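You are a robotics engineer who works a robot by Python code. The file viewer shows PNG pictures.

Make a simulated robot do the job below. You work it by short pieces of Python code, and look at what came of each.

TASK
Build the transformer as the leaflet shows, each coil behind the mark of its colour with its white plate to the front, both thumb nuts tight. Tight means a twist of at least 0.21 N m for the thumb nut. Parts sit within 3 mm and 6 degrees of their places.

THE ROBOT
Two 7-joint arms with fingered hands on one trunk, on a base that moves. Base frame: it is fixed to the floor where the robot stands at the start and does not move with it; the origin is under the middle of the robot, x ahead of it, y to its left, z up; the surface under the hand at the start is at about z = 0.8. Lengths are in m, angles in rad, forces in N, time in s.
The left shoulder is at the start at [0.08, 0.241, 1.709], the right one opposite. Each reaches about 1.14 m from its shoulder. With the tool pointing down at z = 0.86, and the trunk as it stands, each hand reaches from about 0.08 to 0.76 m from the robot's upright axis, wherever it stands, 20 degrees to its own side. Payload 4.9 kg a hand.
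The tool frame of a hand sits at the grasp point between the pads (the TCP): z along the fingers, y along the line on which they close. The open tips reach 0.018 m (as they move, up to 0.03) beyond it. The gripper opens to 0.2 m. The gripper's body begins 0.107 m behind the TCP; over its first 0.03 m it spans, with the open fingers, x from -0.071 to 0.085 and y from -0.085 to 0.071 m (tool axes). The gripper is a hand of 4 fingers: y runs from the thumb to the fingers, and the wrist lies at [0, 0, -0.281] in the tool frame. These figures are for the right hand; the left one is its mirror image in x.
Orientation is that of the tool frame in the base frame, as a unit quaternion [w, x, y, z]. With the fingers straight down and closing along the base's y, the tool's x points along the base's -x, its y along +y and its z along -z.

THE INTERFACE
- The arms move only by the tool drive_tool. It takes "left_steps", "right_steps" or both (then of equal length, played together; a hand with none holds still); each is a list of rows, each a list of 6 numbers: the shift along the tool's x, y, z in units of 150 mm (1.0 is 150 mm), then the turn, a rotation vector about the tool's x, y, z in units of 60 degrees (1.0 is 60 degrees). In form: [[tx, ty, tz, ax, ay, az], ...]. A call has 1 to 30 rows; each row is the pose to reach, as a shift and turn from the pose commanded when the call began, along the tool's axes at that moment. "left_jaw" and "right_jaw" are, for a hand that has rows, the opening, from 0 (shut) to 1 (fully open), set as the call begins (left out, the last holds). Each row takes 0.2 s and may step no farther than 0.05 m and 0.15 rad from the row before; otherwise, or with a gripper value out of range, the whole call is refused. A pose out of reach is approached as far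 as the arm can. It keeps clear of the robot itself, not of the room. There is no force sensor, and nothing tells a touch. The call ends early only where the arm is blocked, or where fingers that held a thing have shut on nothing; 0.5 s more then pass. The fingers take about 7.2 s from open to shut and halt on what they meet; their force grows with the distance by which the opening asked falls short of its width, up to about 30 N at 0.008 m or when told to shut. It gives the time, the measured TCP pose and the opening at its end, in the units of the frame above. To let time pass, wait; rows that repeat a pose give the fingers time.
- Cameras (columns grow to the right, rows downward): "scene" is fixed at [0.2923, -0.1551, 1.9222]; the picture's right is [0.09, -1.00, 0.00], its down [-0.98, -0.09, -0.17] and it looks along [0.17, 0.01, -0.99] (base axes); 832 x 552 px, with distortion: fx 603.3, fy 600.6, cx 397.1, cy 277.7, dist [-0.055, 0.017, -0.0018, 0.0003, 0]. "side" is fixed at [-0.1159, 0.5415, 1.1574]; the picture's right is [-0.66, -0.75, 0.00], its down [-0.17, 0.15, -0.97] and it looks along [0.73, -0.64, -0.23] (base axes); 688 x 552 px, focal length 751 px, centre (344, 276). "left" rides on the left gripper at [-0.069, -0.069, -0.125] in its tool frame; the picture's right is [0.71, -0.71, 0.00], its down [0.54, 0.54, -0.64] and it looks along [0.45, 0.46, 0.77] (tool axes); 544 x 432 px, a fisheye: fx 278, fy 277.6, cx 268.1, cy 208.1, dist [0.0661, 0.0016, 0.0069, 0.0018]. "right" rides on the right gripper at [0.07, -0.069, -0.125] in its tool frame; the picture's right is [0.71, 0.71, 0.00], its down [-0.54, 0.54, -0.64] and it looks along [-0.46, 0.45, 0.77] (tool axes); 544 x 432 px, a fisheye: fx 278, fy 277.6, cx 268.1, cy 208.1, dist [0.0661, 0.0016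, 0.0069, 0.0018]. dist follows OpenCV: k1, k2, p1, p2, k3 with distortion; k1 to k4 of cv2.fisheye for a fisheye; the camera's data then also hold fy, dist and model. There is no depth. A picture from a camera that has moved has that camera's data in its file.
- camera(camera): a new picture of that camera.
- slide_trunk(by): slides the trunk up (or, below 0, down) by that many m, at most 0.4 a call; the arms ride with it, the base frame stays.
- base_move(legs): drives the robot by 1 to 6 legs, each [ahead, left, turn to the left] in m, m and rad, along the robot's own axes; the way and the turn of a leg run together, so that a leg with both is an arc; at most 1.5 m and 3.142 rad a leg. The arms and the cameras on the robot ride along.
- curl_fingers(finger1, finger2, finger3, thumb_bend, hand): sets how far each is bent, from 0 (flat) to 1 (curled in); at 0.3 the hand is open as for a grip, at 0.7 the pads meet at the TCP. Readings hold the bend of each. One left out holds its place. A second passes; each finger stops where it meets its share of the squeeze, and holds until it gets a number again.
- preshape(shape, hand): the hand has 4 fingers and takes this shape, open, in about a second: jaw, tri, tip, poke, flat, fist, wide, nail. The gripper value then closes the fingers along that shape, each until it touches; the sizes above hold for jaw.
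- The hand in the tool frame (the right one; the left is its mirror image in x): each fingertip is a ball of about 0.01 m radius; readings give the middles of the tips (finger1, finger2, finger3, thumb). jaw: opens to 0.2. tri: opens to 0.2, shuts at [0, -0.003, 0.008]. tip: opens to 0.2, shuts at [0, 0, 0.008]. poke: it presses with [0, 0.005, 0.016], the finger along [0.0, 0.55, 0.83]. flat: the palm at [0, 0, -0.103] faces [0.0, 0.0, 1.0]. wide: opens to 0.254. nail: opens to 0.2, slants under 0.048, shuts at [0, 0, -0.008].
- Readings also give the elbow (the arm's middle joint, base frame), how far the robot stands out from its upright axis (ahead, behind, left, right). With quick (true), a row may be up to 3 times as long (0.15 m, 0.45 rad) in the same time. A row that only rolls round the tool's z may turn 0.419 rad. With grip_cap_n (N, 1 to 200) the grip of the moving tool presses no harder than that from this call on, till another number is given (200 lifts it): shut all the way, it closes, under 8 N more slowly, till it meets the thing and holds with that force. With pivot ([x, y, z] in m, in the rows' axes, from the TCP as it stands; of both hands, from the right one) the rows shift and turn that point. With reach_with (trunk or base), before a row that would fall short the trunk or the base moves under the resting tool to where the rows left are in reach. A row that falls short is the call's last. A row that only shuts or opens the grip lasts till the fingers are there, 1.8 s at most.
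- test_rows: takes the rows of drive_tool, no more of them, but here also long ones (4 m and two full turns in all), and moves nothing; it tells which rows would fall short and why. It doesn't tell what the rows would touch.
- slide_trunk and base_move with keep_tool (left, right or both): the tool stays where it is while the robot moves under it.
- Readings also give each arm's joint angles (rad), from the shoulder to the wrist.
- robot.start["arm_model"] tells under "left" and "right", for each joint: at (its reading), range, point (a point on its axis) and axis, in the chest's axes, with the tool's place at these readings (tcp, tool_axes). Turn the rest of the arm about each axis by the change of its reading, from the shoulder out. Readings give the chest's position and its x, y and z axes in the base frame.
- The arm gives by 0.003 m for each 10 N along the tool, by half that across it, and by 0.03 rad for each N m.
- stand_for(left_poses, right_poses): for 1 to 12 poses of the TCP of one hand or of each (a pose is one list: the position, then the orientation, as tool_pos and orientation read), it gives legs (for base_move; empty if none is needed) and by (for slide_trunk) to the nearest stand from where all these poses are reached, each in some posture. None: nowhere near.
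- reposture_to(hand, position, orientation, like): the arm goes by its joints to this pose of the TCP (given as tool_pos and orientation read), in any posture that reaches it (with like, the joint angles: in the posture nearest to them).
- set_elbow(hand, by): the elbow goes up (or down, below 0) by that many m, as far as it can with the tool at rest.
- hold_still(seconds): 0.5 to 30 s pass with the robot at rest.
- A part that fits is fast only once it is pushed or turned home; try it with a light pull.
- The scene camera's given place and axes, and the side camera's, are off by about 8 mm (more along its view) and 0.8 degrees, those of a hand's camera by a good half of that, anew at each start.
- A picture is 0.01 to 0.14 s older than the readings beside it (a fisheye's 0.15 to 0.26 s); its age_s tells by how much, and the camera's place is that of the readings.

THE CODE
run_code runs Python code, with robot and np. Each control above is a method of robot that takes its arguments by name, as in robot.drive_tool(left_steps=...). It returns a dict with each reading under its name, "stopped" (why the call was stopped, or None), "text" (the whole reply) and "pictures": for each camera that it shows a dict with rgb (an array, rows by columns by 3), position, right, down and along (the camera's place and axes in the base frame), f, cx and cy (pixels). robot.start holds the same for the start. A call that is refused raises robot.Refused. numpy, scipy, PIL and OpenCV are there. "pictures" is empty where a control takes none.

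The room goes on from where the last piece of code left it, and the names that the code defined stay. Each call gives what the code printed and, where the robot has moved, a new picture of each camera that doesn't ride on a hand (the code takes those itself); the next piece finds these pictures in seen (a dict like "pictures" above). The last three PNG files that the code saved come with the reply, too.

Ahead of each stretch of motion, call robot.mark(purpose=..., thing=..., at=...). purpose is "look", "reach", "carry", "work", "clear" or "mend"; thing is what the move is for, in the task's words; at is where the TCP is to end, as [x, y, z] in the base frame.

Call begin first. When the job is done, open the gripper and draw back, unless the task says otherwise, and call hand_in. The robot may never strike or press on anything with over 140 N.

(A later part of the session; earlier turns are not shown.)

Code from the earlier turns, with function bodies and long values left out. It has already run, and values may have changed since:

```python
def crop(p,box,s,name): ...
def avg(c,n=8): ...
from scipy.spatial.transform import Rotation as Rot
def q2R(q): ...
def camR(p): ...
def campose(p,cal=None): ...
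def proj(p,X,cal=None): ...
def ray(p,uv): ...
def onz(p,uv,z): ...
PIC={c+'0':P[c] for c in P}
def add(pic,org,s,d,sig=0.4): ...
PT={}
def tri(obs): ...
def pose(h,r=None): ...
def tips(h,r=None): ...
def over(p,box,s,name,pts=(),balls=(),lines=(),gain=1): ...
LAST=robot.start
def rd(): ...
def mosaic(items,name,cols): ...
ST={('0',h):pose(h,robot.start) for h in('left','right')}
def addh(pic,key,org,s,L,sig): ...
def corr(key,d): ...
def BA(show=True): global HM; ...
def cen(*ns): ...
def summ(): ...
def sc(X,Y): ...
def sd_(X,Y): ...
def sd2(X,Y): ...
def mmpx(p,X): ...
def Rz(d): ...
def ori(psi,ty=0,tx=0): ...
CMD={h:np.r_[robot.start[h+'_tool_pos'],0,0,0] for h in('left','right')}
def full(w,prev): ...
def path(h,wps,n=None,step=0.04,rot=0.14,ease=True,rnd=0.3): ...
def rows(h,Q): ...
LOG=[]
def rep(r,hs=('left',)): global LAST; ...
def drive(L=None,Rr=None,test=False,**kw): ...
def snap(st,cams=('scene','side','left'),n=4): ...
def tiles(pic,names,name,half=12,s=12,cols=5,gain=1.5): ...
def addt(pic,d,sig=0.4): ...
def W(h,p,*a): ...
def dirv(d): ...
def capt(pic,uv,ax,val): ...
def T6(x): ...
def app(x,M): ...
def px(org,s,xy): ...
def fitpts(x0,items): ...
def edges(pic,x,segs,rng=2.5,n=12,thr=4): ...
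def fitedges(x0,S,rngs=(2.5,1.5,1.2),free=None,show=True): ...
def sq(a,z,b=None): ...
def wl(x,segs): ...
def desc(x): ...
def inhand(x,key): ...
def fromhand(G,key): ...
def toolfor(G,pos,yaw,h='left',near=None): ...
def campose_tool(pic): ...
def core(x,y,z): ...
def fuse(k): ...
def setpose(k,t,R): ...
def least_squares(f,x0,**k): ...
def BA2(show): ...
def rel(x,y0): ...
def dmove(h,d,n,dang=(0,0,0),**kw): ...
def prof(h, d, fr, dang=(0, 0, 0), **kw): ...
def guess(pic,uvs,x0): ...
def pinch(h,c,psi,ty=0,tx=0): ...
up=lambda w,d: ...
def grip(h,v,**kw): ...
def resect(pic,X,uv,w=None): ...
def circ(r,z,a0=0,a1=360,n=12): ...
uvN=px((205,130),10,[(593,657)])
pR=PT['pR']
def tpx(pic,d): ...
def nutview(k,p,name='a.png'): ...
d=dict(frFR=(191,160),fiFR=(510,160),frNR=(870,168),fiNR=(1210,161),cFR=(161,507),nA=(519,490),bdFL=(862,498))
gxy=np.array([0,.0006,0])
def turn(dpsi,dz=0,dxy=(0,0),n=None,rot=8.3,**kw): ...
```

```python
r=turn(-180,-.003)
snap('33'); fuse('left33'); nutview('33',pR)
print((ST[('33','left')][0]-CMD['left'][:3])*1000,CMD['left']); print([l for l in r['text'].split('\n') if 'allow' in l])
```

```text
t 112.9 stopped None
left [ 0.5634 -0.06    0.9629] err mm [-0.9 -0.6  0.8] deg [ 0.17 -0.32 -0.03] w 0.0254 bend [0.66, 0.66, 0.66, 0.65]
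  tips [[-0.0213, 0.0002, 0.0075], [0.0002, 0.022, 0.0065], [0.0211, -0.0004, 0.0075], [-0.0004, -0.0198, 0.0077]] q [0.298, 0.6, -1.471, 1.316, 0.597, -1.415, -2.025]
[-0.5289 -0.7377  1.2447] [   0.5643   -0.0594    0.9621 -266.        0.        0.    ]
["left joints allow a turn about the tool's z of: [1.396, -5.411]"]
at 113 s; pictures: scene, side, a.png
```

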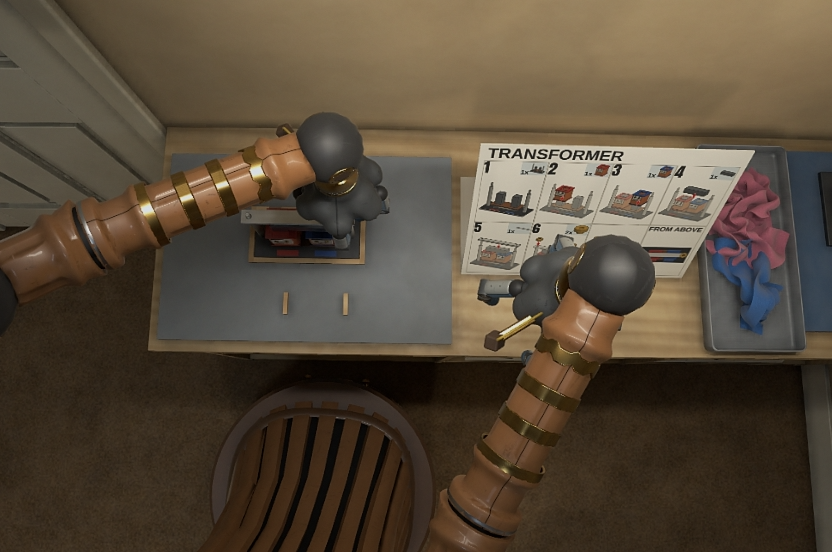

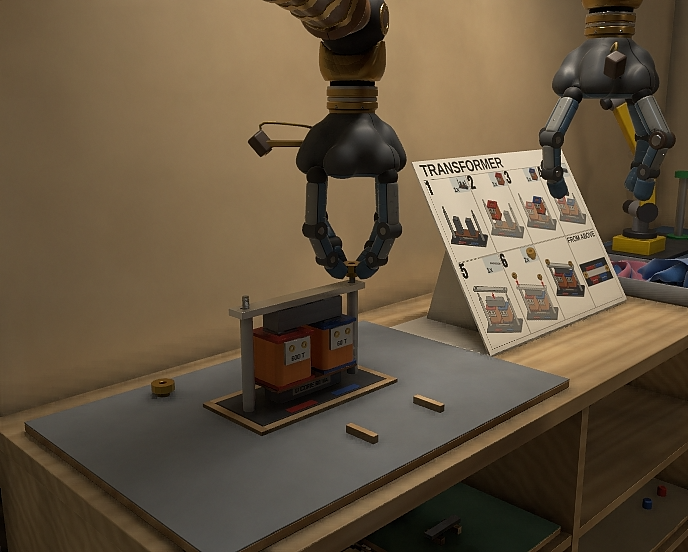

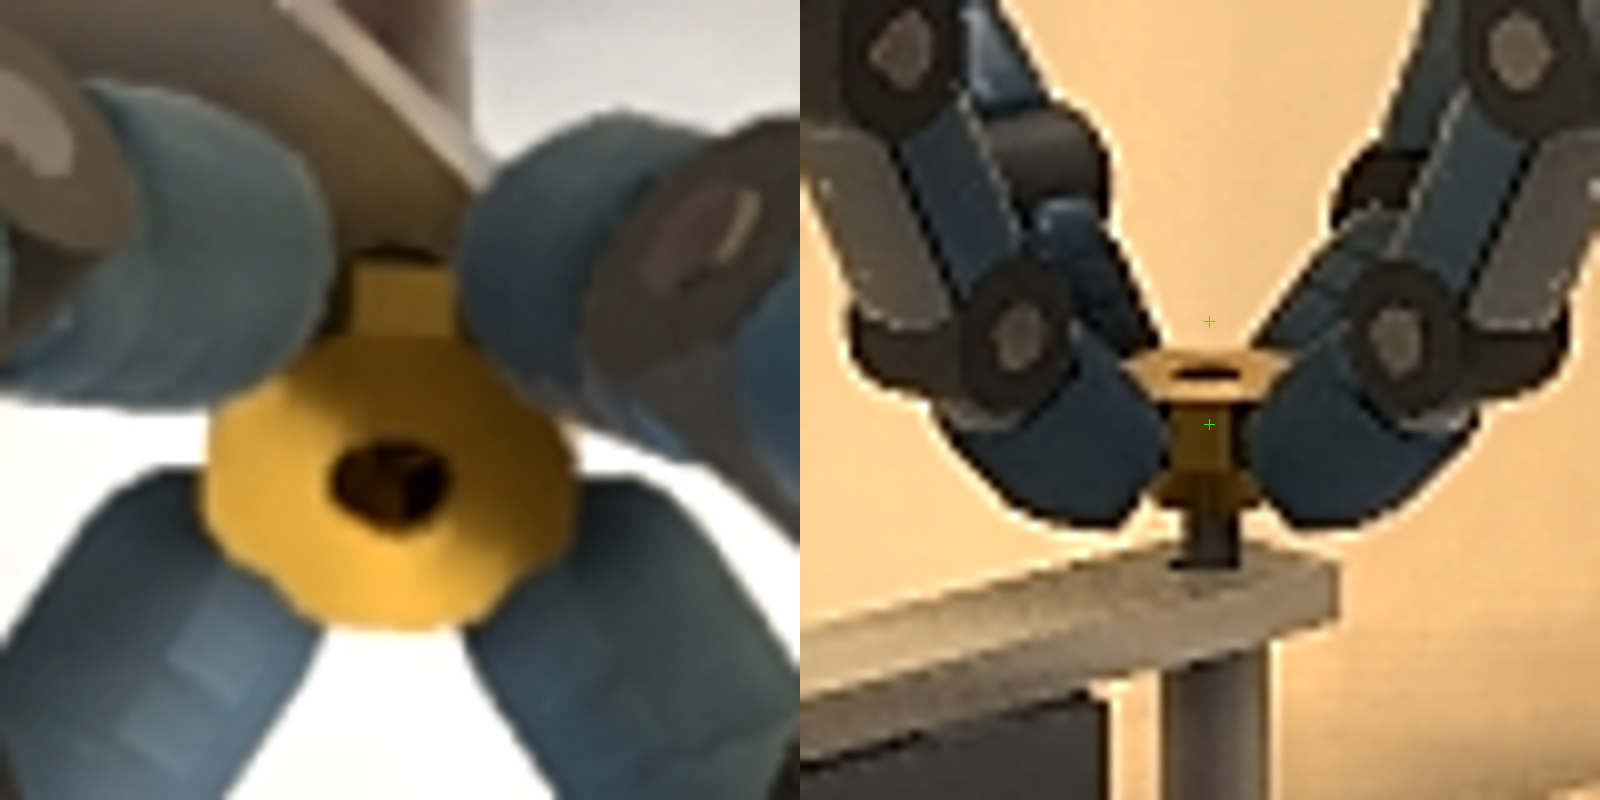

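```python
r=turn(0,-.005,n=4)
snap('34'); fuse('left34'); nutview('34',pR)
print((ST[('34','left')][0]-CMD['left'][:3])*1000,CMD['left'])
```

```text
t 113.8 stopped None
left [ 0.5639 -0.0605  0.9592] err mm [-0.4 -1.1  2.1] deg [ 0.17 -0.32  0.05] w 0.0263 bend [0.66, 0.66, 0.66, 0.65]
  tips [[-0.0202, 0.0, 0.0068], [0.0002, 0.022, 0.0065], [0.0211, -0.0004, 0.0075], [-0.0004, -0.0198, 0.0077]] q [0.295, 0.6, -1.47, 1.306, 0.597, -1.407, -2.026]
[-0.3123 -0.3885  2.4955] [   0.5643   -0.0594    0.9571 -266.        0.        0.    ]
at 114 s; pictures: scene, side, a.png
```

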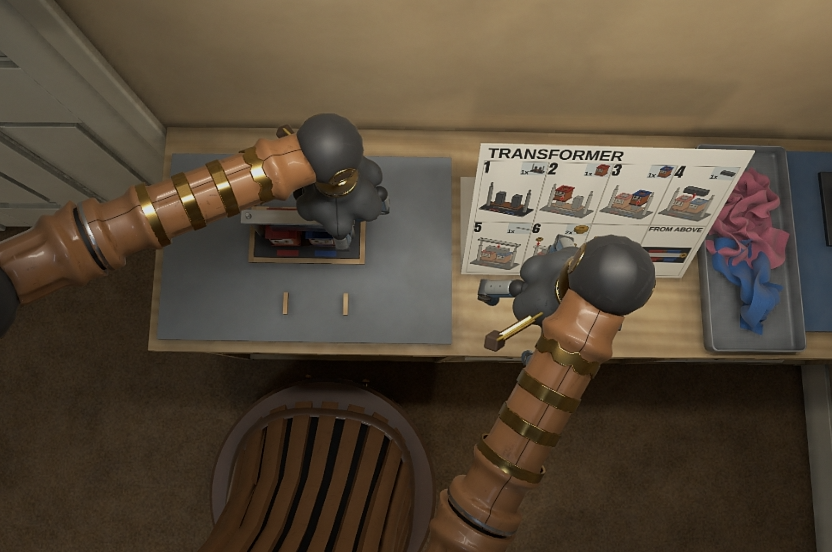

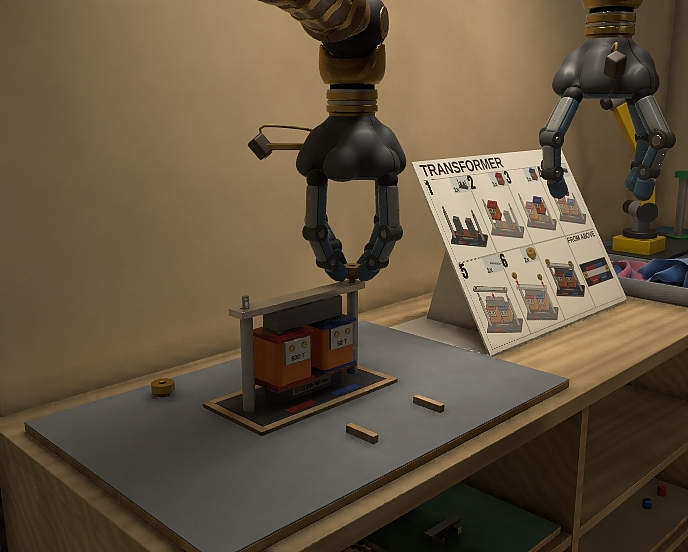

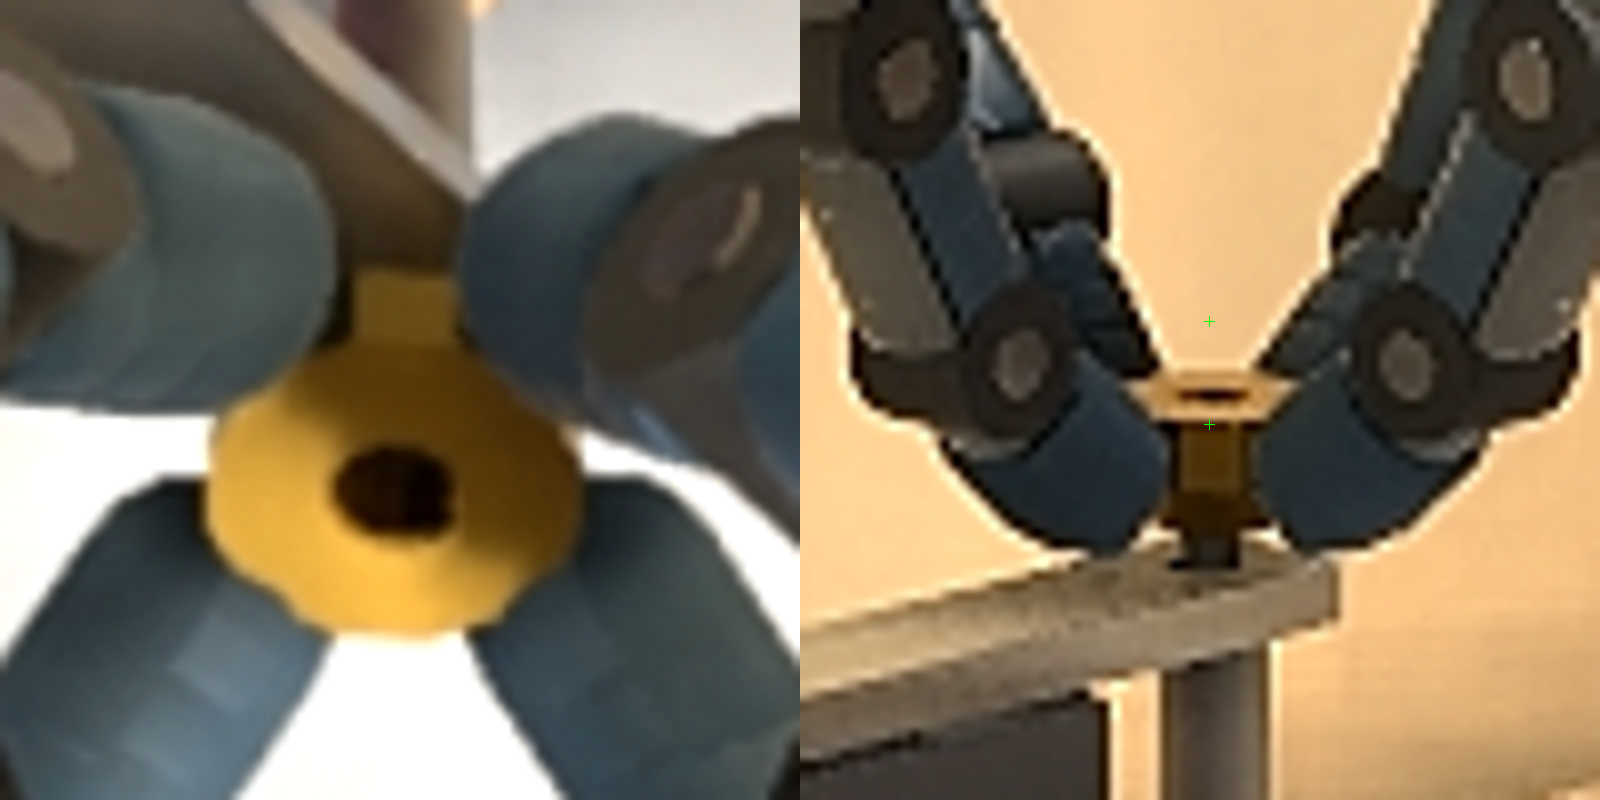

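```python
r=turn(-54,0)
r=grip('left',0.2)
snap('35'); fuse('left35'); nutview('35',pR)
print((ST[('35','left')][0]-CMD['left'][:3])*1000,CMD['left'])
```

```text
t 115.7 stopped None
left [ 0.5646 -0.0608  0.9582] err mm [ 0.5 -0.9  1.1] deg [ 0.33 -0.24 -0.01] w 0.0264 bend [0.66, 0.66, 0.66, 0.65]
  tips [[-0.0205, -0.0006, 0.0077], [0.0, 0.0212, 0.0071], [0.0211, -0.0004, 0.0075], [-0.0004, -0.0198, 0.0077]] q [0.288, 0.752, -1.679, 1.302, 0.771, -1.304, -2.836]
t 117.0 stopped None
left [ 0.5638 -0.0602  0.9586] err mm [-0.3 -0.3  1.5] deg [ 0.26 -0.39 -0.01] w 0.0396 bend [0.62, 0.62, 0.62, 0.62]
  tips [[-0.0299, 0.0008, 0.0075], [0.0003, 0.0289, 0.0079], [0.0287, 0.0001, 0.0081], [0.0003, -0.0282, 0.0077]] q [0.286, 0.75, -1.679, 1.3, 0.771, -1.304, -2.838]
[-0.3688 -0.2699  1.283 ] [   0.5641   -0.0599    0.9571 -320.        0.        0.    ]
at 117 s; pictures: scene, side, a.png
```

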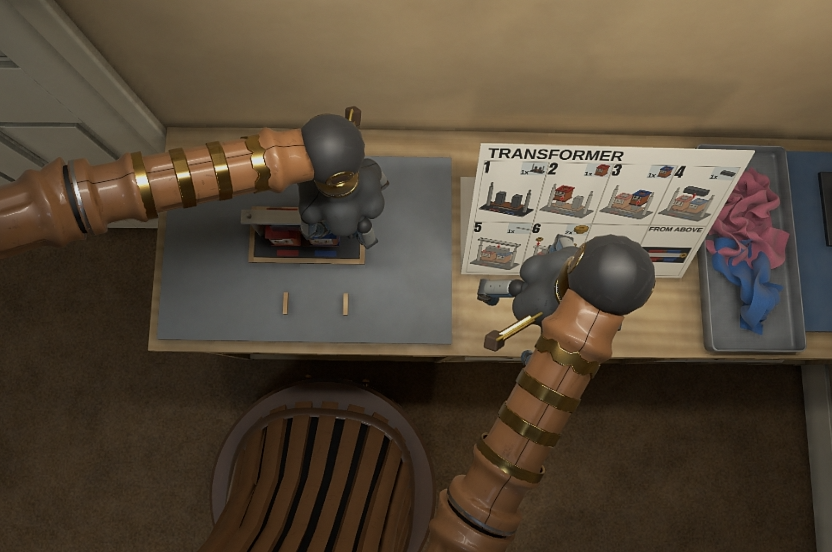

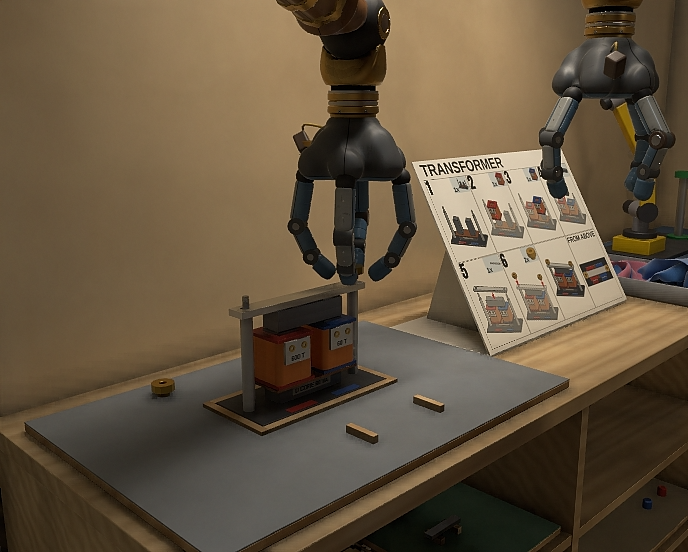

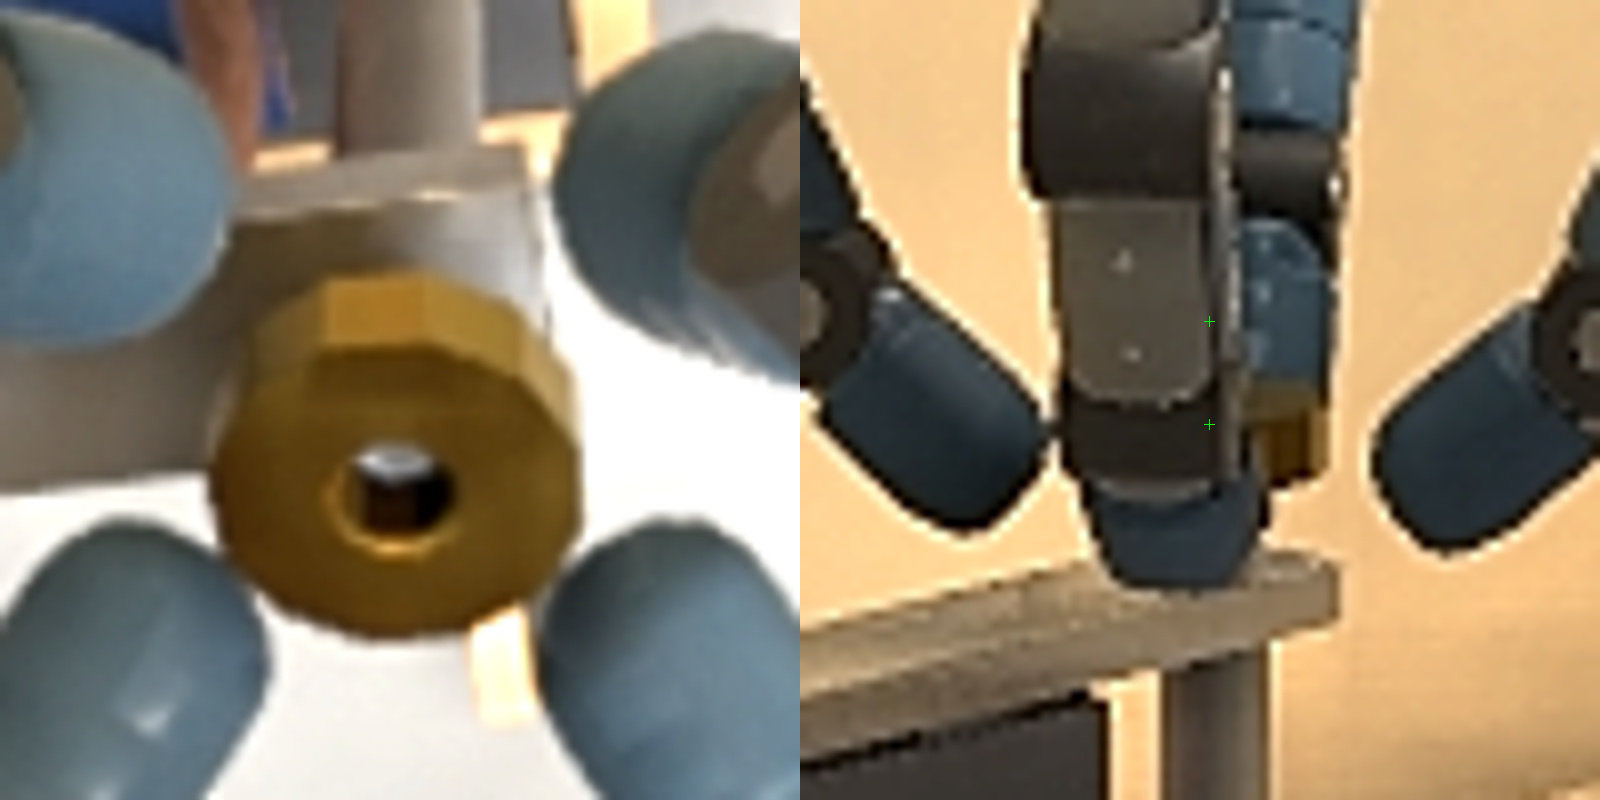

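```python
gxy=np.zeros(3)
def roll(dpsi,d0=(0,0,0),d1=(0,0,0),rate=17.,**kw):
    c=CMD['left']; n=int(np.ceil((abs(dpsi)-16)/rate)); s=np.sign(dpsi)
    ang=np.r_[8,8+np.linspace(0,abs(dpsi)-16,n+1)[1:],abs(dpsi)]*s
    Q=np.array([np.r_[c[:3]+d0,c[3]+a,0,0] for a in ang]); Q[-1,:3]+=d1
    return drive(Q,**kw)
r=roll(354,d0=np.array([0.5639,-0.0596,0.9588])-CMD['left'][:3])
snap('36'); fuse('left36'); nutview('36',pR,'b.png')
r=grip('left',0,grip_cap_n=20)
snap('37'); fuse('left37'); nutview('37',pR,'c.png')
r=turn(-210,-.001)
snap('38'); fuse('left38'); nutview('38',pR)
```

```text
t 121.8 stopped None
left [ 0.5614 -0.0597  0.9604] err mm [-2.5 -0.1  1.6] deg [ 0.21 -0.3   0.08] w 0.0395 bend [0.62, 0.62, 0.62, 0.62]
  tips [[-0.0299, 0.0008, 0.0075], [0.0002, 0.0297, 0.0081], [0.0287, 0.0001, 0.0081], [0.0003, -0.0282, 0.0077]] q [-0.257, 0.272, -0.407, 1.307, 0.099, -1.553, 2.817]
t 123.7 stopped None
left [ 0.5616 -0.06    0.96  ] err mm [-2.3 -0.4  1.2] deg [ 0.29 -0.15 -0.06] w 0.0215 bend [0.66, 0.66, 0.66, 0.66]
  tips [[-0.0212, 0.0001, 0.007], [-0.0002, 0.0202, 0.008], [0.0201, 0.0003, 0.0079], [0.0, -0.0202, 0.0084]] q [-0.257, 0.274, -0.408, 1.304, 0.101, -1.553, 2.812]
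t 129.6 stopped None
left [ 0.5645 -0.061   0.9581] err mm [ 0.6 -1.4  0.3] deg [ 0.12 -0.23  0.01] w 0.0212 bend [0.66, 0.66, 0.66, 0.66]
  tips [[-0.0212, 0.0001, 0.007], [-0.0003, 0.02, 0.0092], [0.0201, 0.0003, 0.0079], [0.0, -0.0202, 0.0084]] q [0.182, 0.414, -1.1, 1.306, 0.363, -1.503, -0.644]
at 130 s; pictures: scene, side, b.png, c.png, a.png
```

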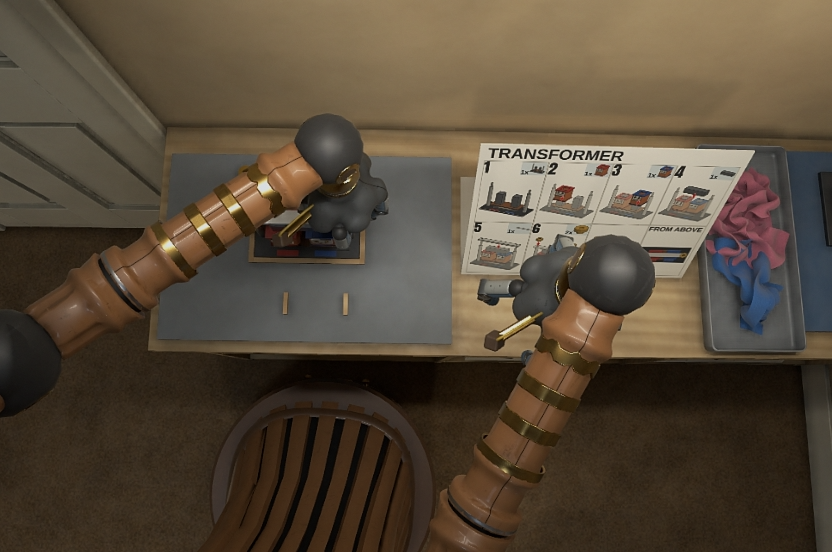

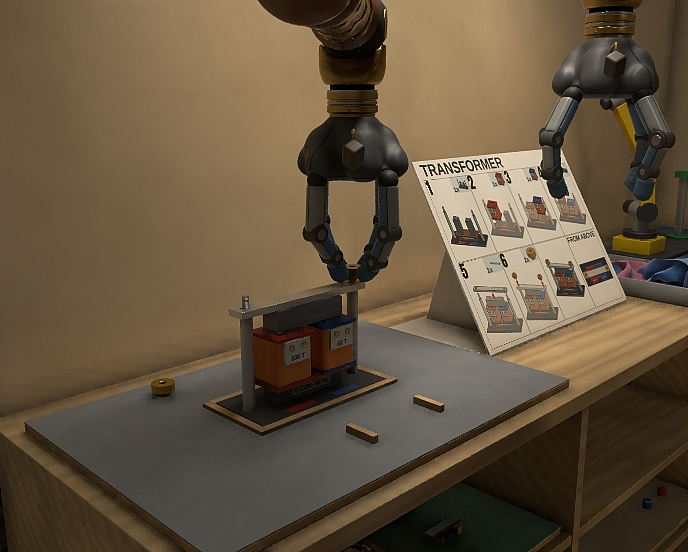

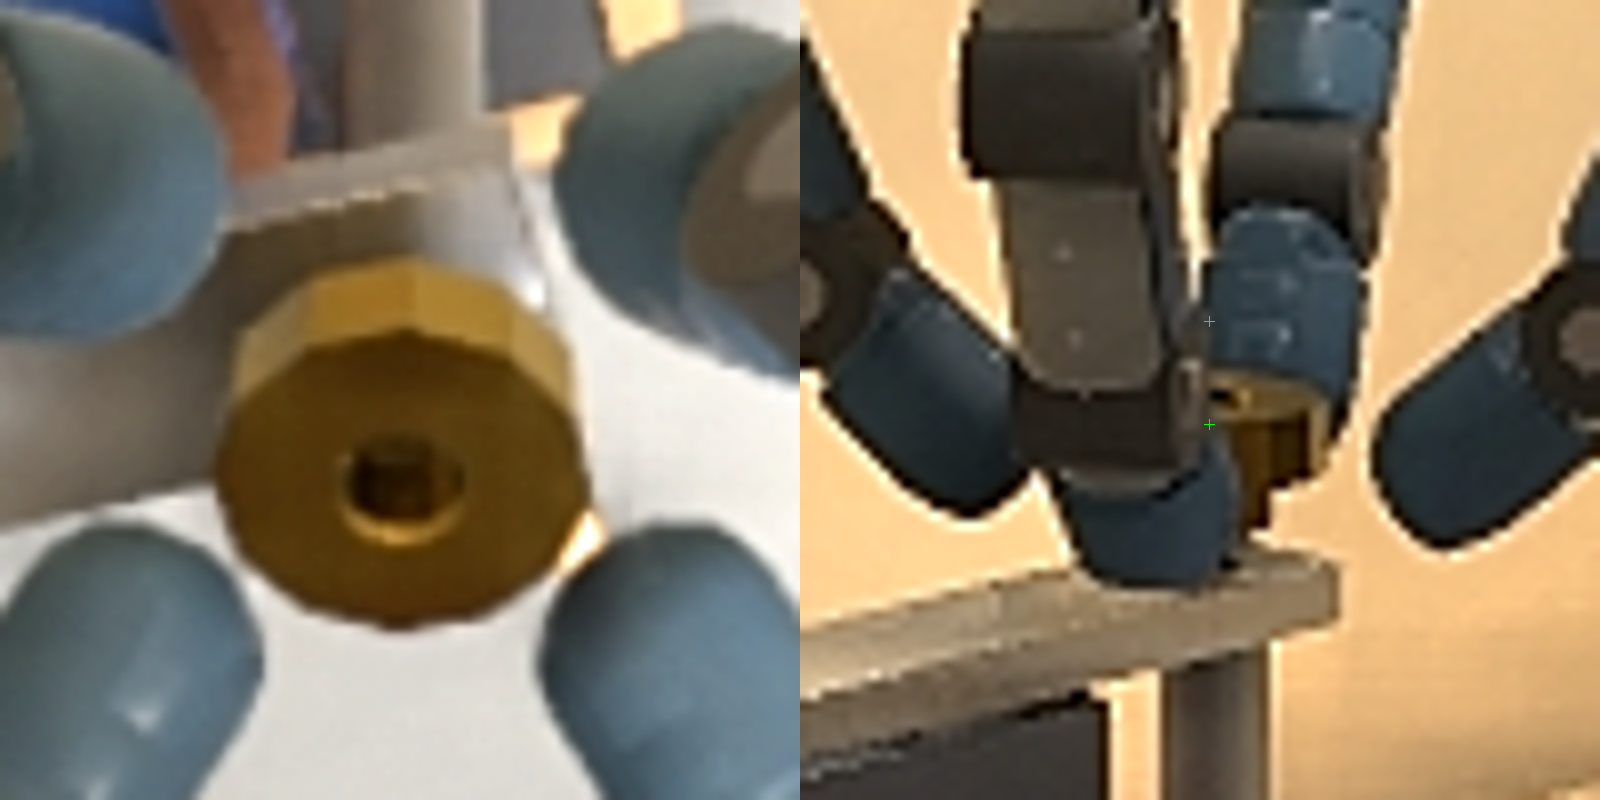

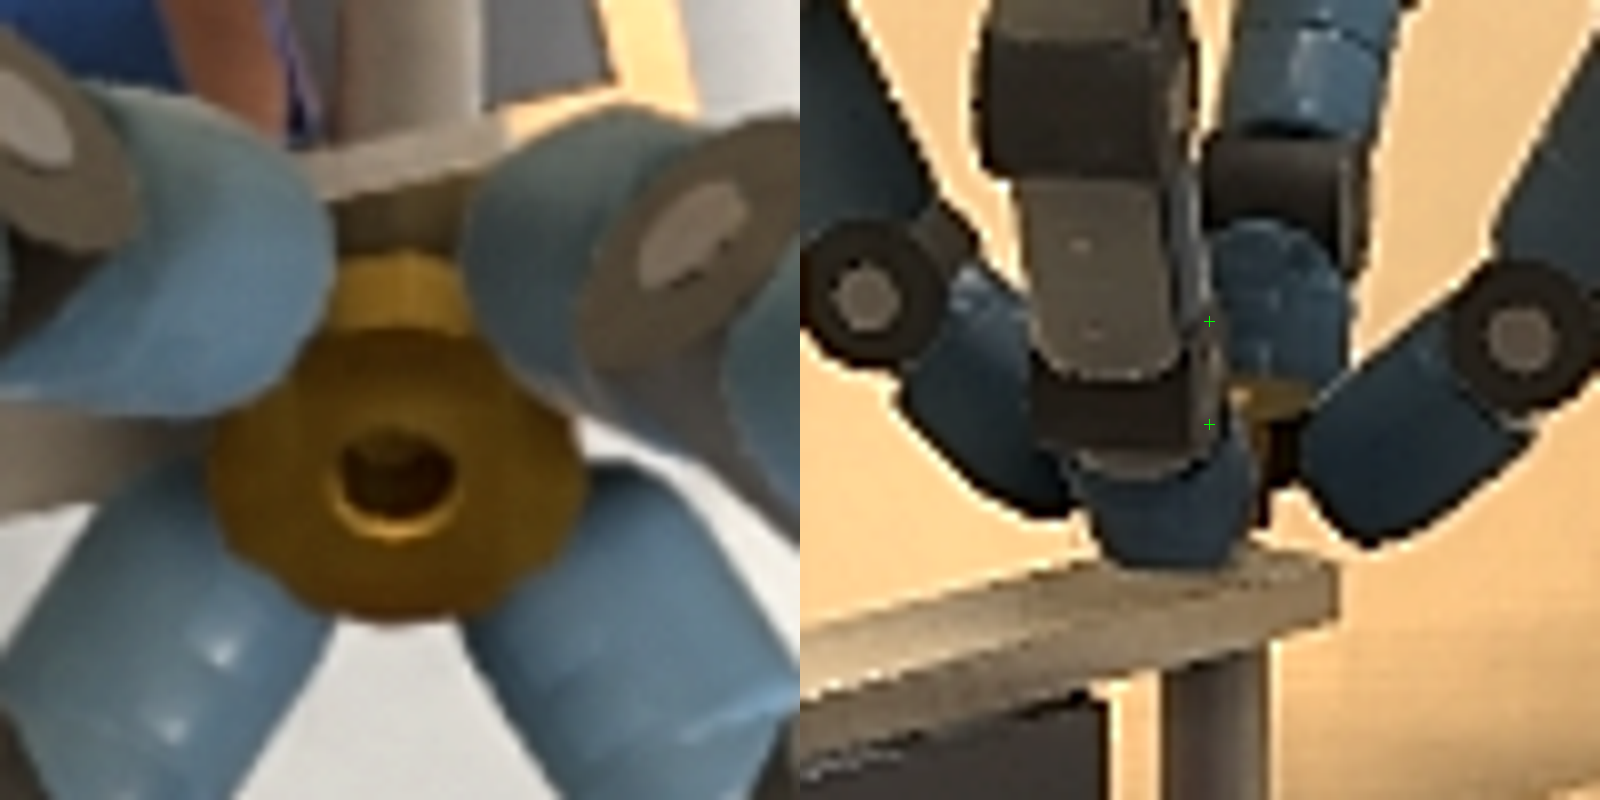

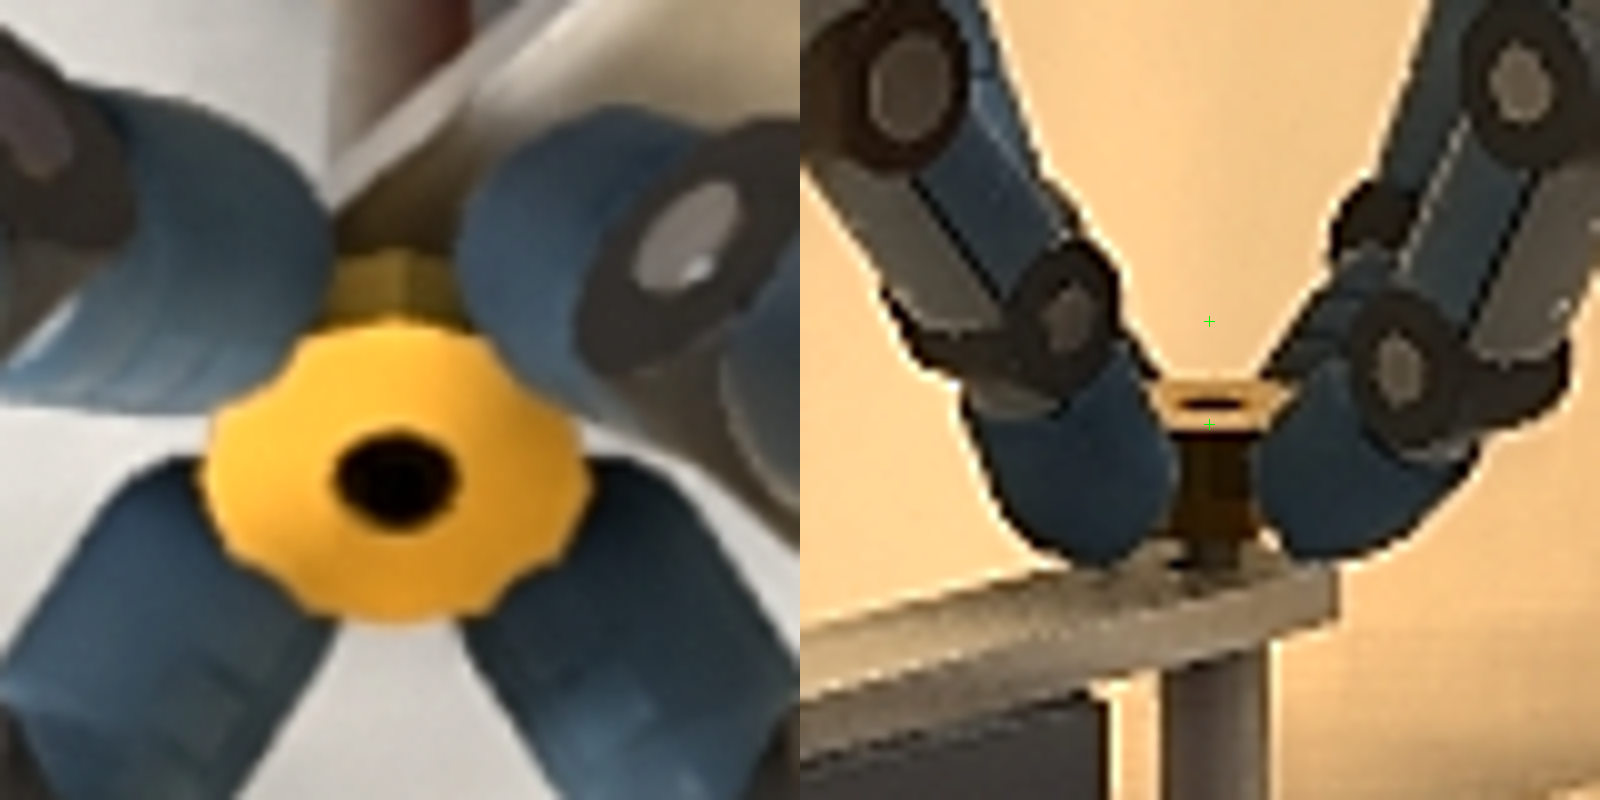

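```python
def twist(r=None):
    r=r or LAST; F=np.array(r['left_fingertips'])*1000
    # sideways lag of the tips, positive = counter-clockwise seen from above
    lag=np.array([F[0,1],F[1,0],-F[2,1],-F[3,0]])
    e=np.degrees(Rot.from_matrix(pose('left',r)[1]@ori(*CMD['left'][3:]).T).as_rotvec())[2]
    print('>> tip lag mm',lag.round(1),'mean',lag.mean().round(2),'wrist lag deg',round(e,2))
r=turn(-140,-.0006); twist()
r=grip('left',0.2)
r=roll(350,d0=(.0005,0,0))
r=grip('left',0)
r=turn(-210,-.001,(-.0005,0)); twist()
snap('39'); fuse('left39'); nutview('39',pR); print(CMD['left'])
```

```text
t 133.5 stopped None
left [ 0.5632 -0.0602  0.9595] err mm [-0.7 -0.6  2.3] deg [-0.06 -0.15  0.05] w 0.021 bend [0.66, 0.66, 0.66, 0.66]
  tips [[-0.0202, 0.0001, 0.0077], [0.0001, 0.0205, 0.0074], [0.0201, 0.0003, 0.0079], [0.0, -0.0202, 0.0084]] q [0.298, 0.737, -1.665, 1.306, 0.757, -1.309, -2.782]
>> tip lag mm [ 0.1  0.1 -0.3 -0. ] mean -0.02 wrist lag deg 0.05
t 135.0 stopped None
left [ 0.5638 -0.0594  0.9598] err mm [-0.1  0.2  2.6] deg [-0.11 -0.04  0.16] w 0.041 bend [0.62, 0.62, 0.62, 0.62]
  tips [[-0.0293, -0.001, 0.0076], [-0.0001, 0.0301, 0.0077], [0.031, -0.0005, 0.008], [-0.0002, -0.0303, 0.0069]] q [0.297, 0.738, -1.665, 1.306, 0.759, -1.312, -2.78]
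t 139.7 stopped None
left [ 0.564  -0.0599  0.9593] err mm [-0.4 -0.3  2.1] deg [ 0.03 -0.11 -0.03] w 0.041 bend [0.62, 0.62, 0.62, 0.62]
  tips [[-0.0293, -0.001, 0.0076], [-0.0001, 0.0301, 0.0077], [0.031, -0.0005, 0.008], [-0.0002, -0.0303, 0.0069]] q [-0.23, 0.278, -0.44, 1.302, 0.117, -1.552, 2.817]
t 141.1 stopped None
left [ 0.5636 -0.0591  0.9572] err mm [-0.8  0.5  0. ] deg [ 0.11  0.03 -0.28] w 0.0245 bend [0.66, 0.66, 0.66, 0.65]
  tips [[-0.0197, -0.0004, 0.0072], [0.0001, 0.0195, 0.0072], [0.0204, 0.0001, 0.0067], [0.0004, -0.0205, 0.007]] q [-0.23, 0.278, -0.44, 1.3, 0.115, -1.55, 2.813]
t 146.9 stopped None
left [ 0.5632 -0.0613  0.9569] err mm [-0.7 -1.7  0.7] deg [0.11 0.23 0.01] w 0.0245 bend [0.66, 0.66, 0.66, 0.65]
  tips [[-0.0197, -0.0004, 0.0072], [0.0001, 0.0195, 0.0072], [0.0204, 0.0001, 0.0067], [0.0004, -0.0205, 0.007]] q [0.161, 0.405, -1.066, 1.293, 0.351, -1.503, -0.656]
>> tip lag mm [-0.4  0.1 -0.1 -0.4] mean -0.2 wrist lag deg 0.01
[   0.5639   -0.0596    0.9562 -176.        0.        0.    ]
at 147 s; pictures: scene, side, a.png
```

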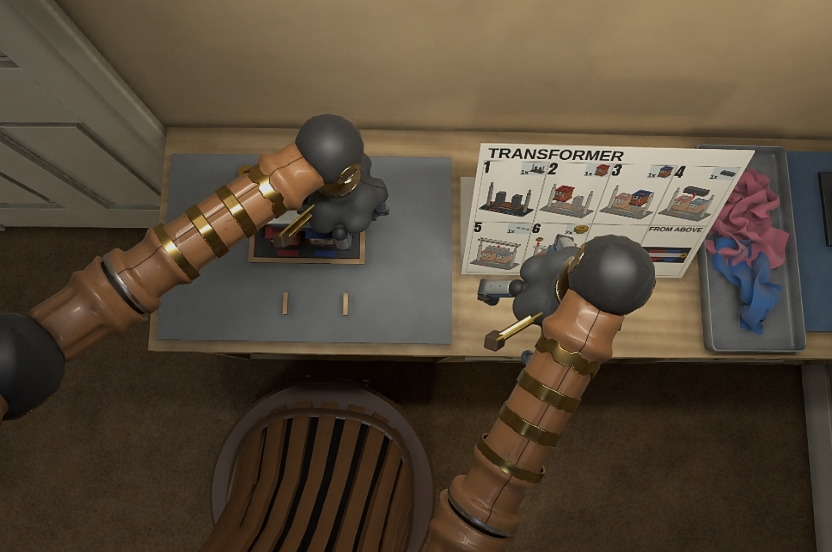

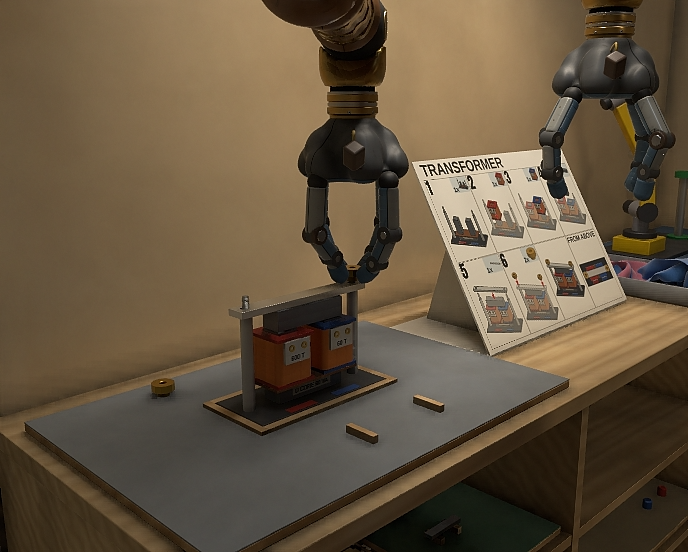

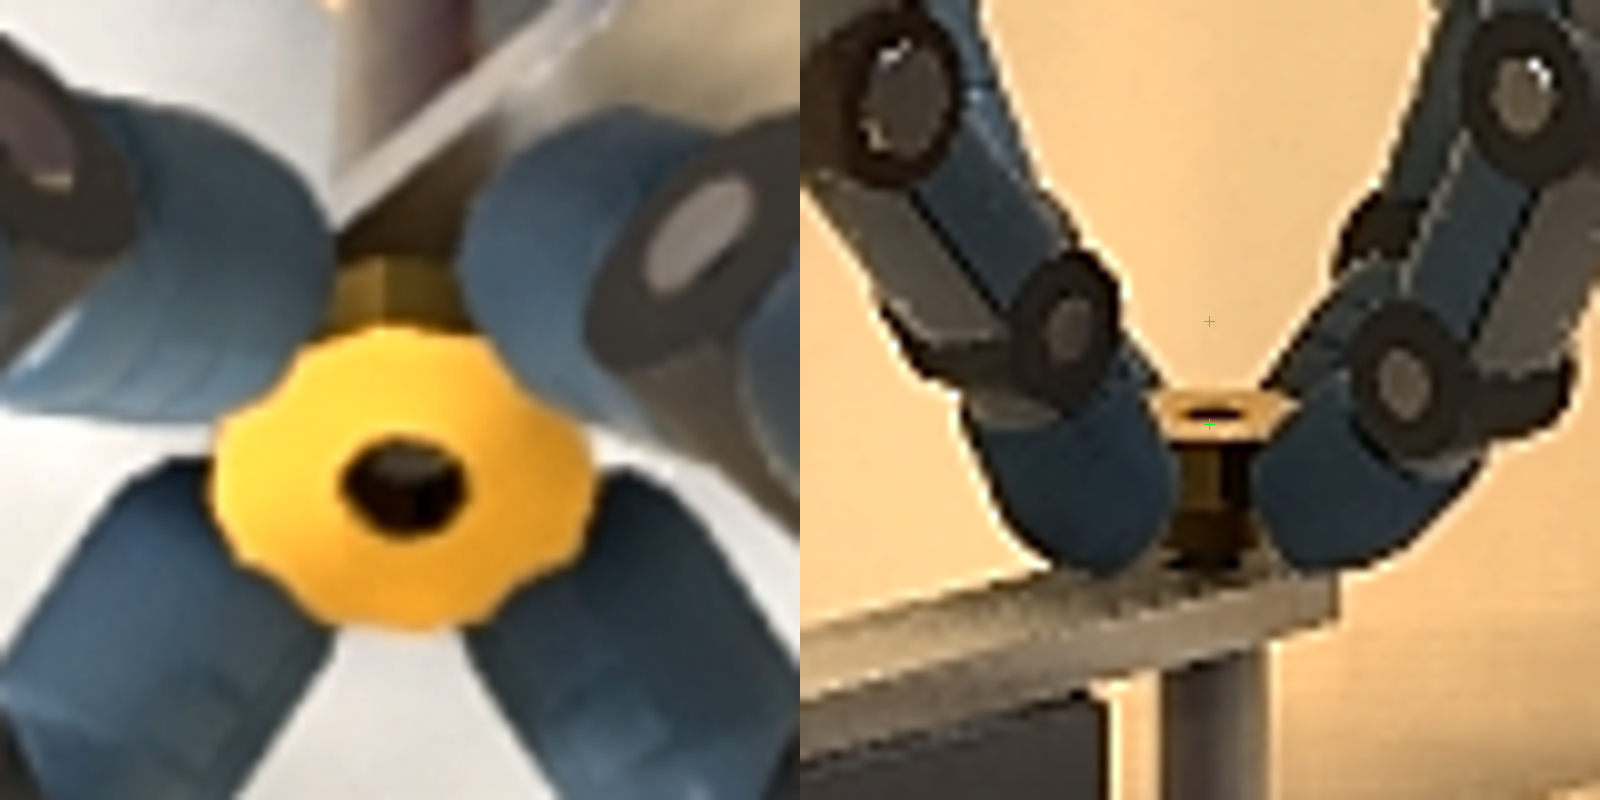

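```python
r=turn(-140,-.0005); twist()
r=grip('left',0.2)
r=roll(350,d0=(.0005,0,0))
r=grip('left',0)
snap('40',('left','side')); nutview('40',pR,'b.png')
r=turn(-210,-.0007,(-.0005,0)); twist()
snap('41'); fuse('left41'); nutview('41',pR); print(CMD['left'])
```

```text
t 150.7 stopped None
left [ 0.5642 -0.0595  0.9563] err mm [0.3 0.1 0.6] deg [ 0.04 -0.11  0.05] w 0.0244 bend [0.67, 0.66, 0.66, 0.65]
  tips [[-0.0197, -0.0004, 0.0072], [0.0001, 0.0195, 0.0072], [0.0204, 0.0001, 0.0067], [0.0004, -0.0205, 0.007]] q [0.293, 0.728, -1.651, 1.297, 0.749, -1.316, -2.791]
>> tip lag mm [-0.4  0.1 -0.1 -0.4] mean -0.2 wrist lag deg 0.05
t 152.5 stopped None
left [ 0.5642 -0.06    0.9565] err mm [ 0.3 -0.4  0.8] deg [ 0.15 -0.06  0.16] w 0.0402 bend [0.62, 0.62, 0.62, 0.62]
  tips [[-0.0293, 0.0, 0.0081], [-0.0003, 0.0298, 0.0083], [0.0304, 0.0005, 0.0077], [-0.0002, -0.0298, 0.0078]] q [0.291, 0.728, -1.649, 1.297, 0.747, -1.316, -2.787]
t 157.3 stopped None
left [ 0.5637 -0.06    0.9553] err mm [-0.7 -0.4 -0.4] deg [-0.01 -0.36  0.3 ] w 0.0402 bend [0.62, 0.62, 0.62, 0.62]
  tips [[-0.0293, 0.0, 0.0081], [-0.0003, 0.0298, 0.0083], [0.0304, 0.0005, 0.0077], [-0.0002, -0.0298, 0.0078]] q [-0.265, 0.272, -0.394, 1.3, 0.099, -1.545, 2.813]
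t 159.0 stopped None
left [ 0.5641 -0.0601  0.9548] err mm [-0.3 -0.5 -0.9] deg [-0.01 -0.36 -0.17] w 0.0242 bend [0.66, 0.65, 0.66, 0.65]
  tips [[-0.0216, 0.0002, 0.0079], [0.0, 0.0213, 0.0085], [0.0213, 0.0, 0.0061], [0.0002, -0.0208, 0.0076]] q [-0.265, 0.272, -0.396, 1.299, 0.099, -1.543, 2.81]
t 165.6 stopped None
left [ 0.5628 -0.0587  0.9549] err mm [-1.1  0.9 -0.1] deg [0.11 0.12 0.13] w 0.0235 bend [0.66, 0.66, 0.66, 0.65]
  tips [[-0.0197, 0.0006, 0.0074], [0.0015, 0.0206, 0.0069], [0.0213, 0.0, 0.0061], [0.0006, -0.0202, 0.007]] q [0.159, 0.401, -1.059, 1.292, 0.347, -1.501, -0.658]
>> tip lag mm [ 0.6  1.5 -0.  -0.6] mean 0.38 wrist lag deg 0.13
[   0.5639   -0.0596    0.955  -176.        0.        0.    ]
at 166 s; pictures: scene, side, b.png, a.png
```

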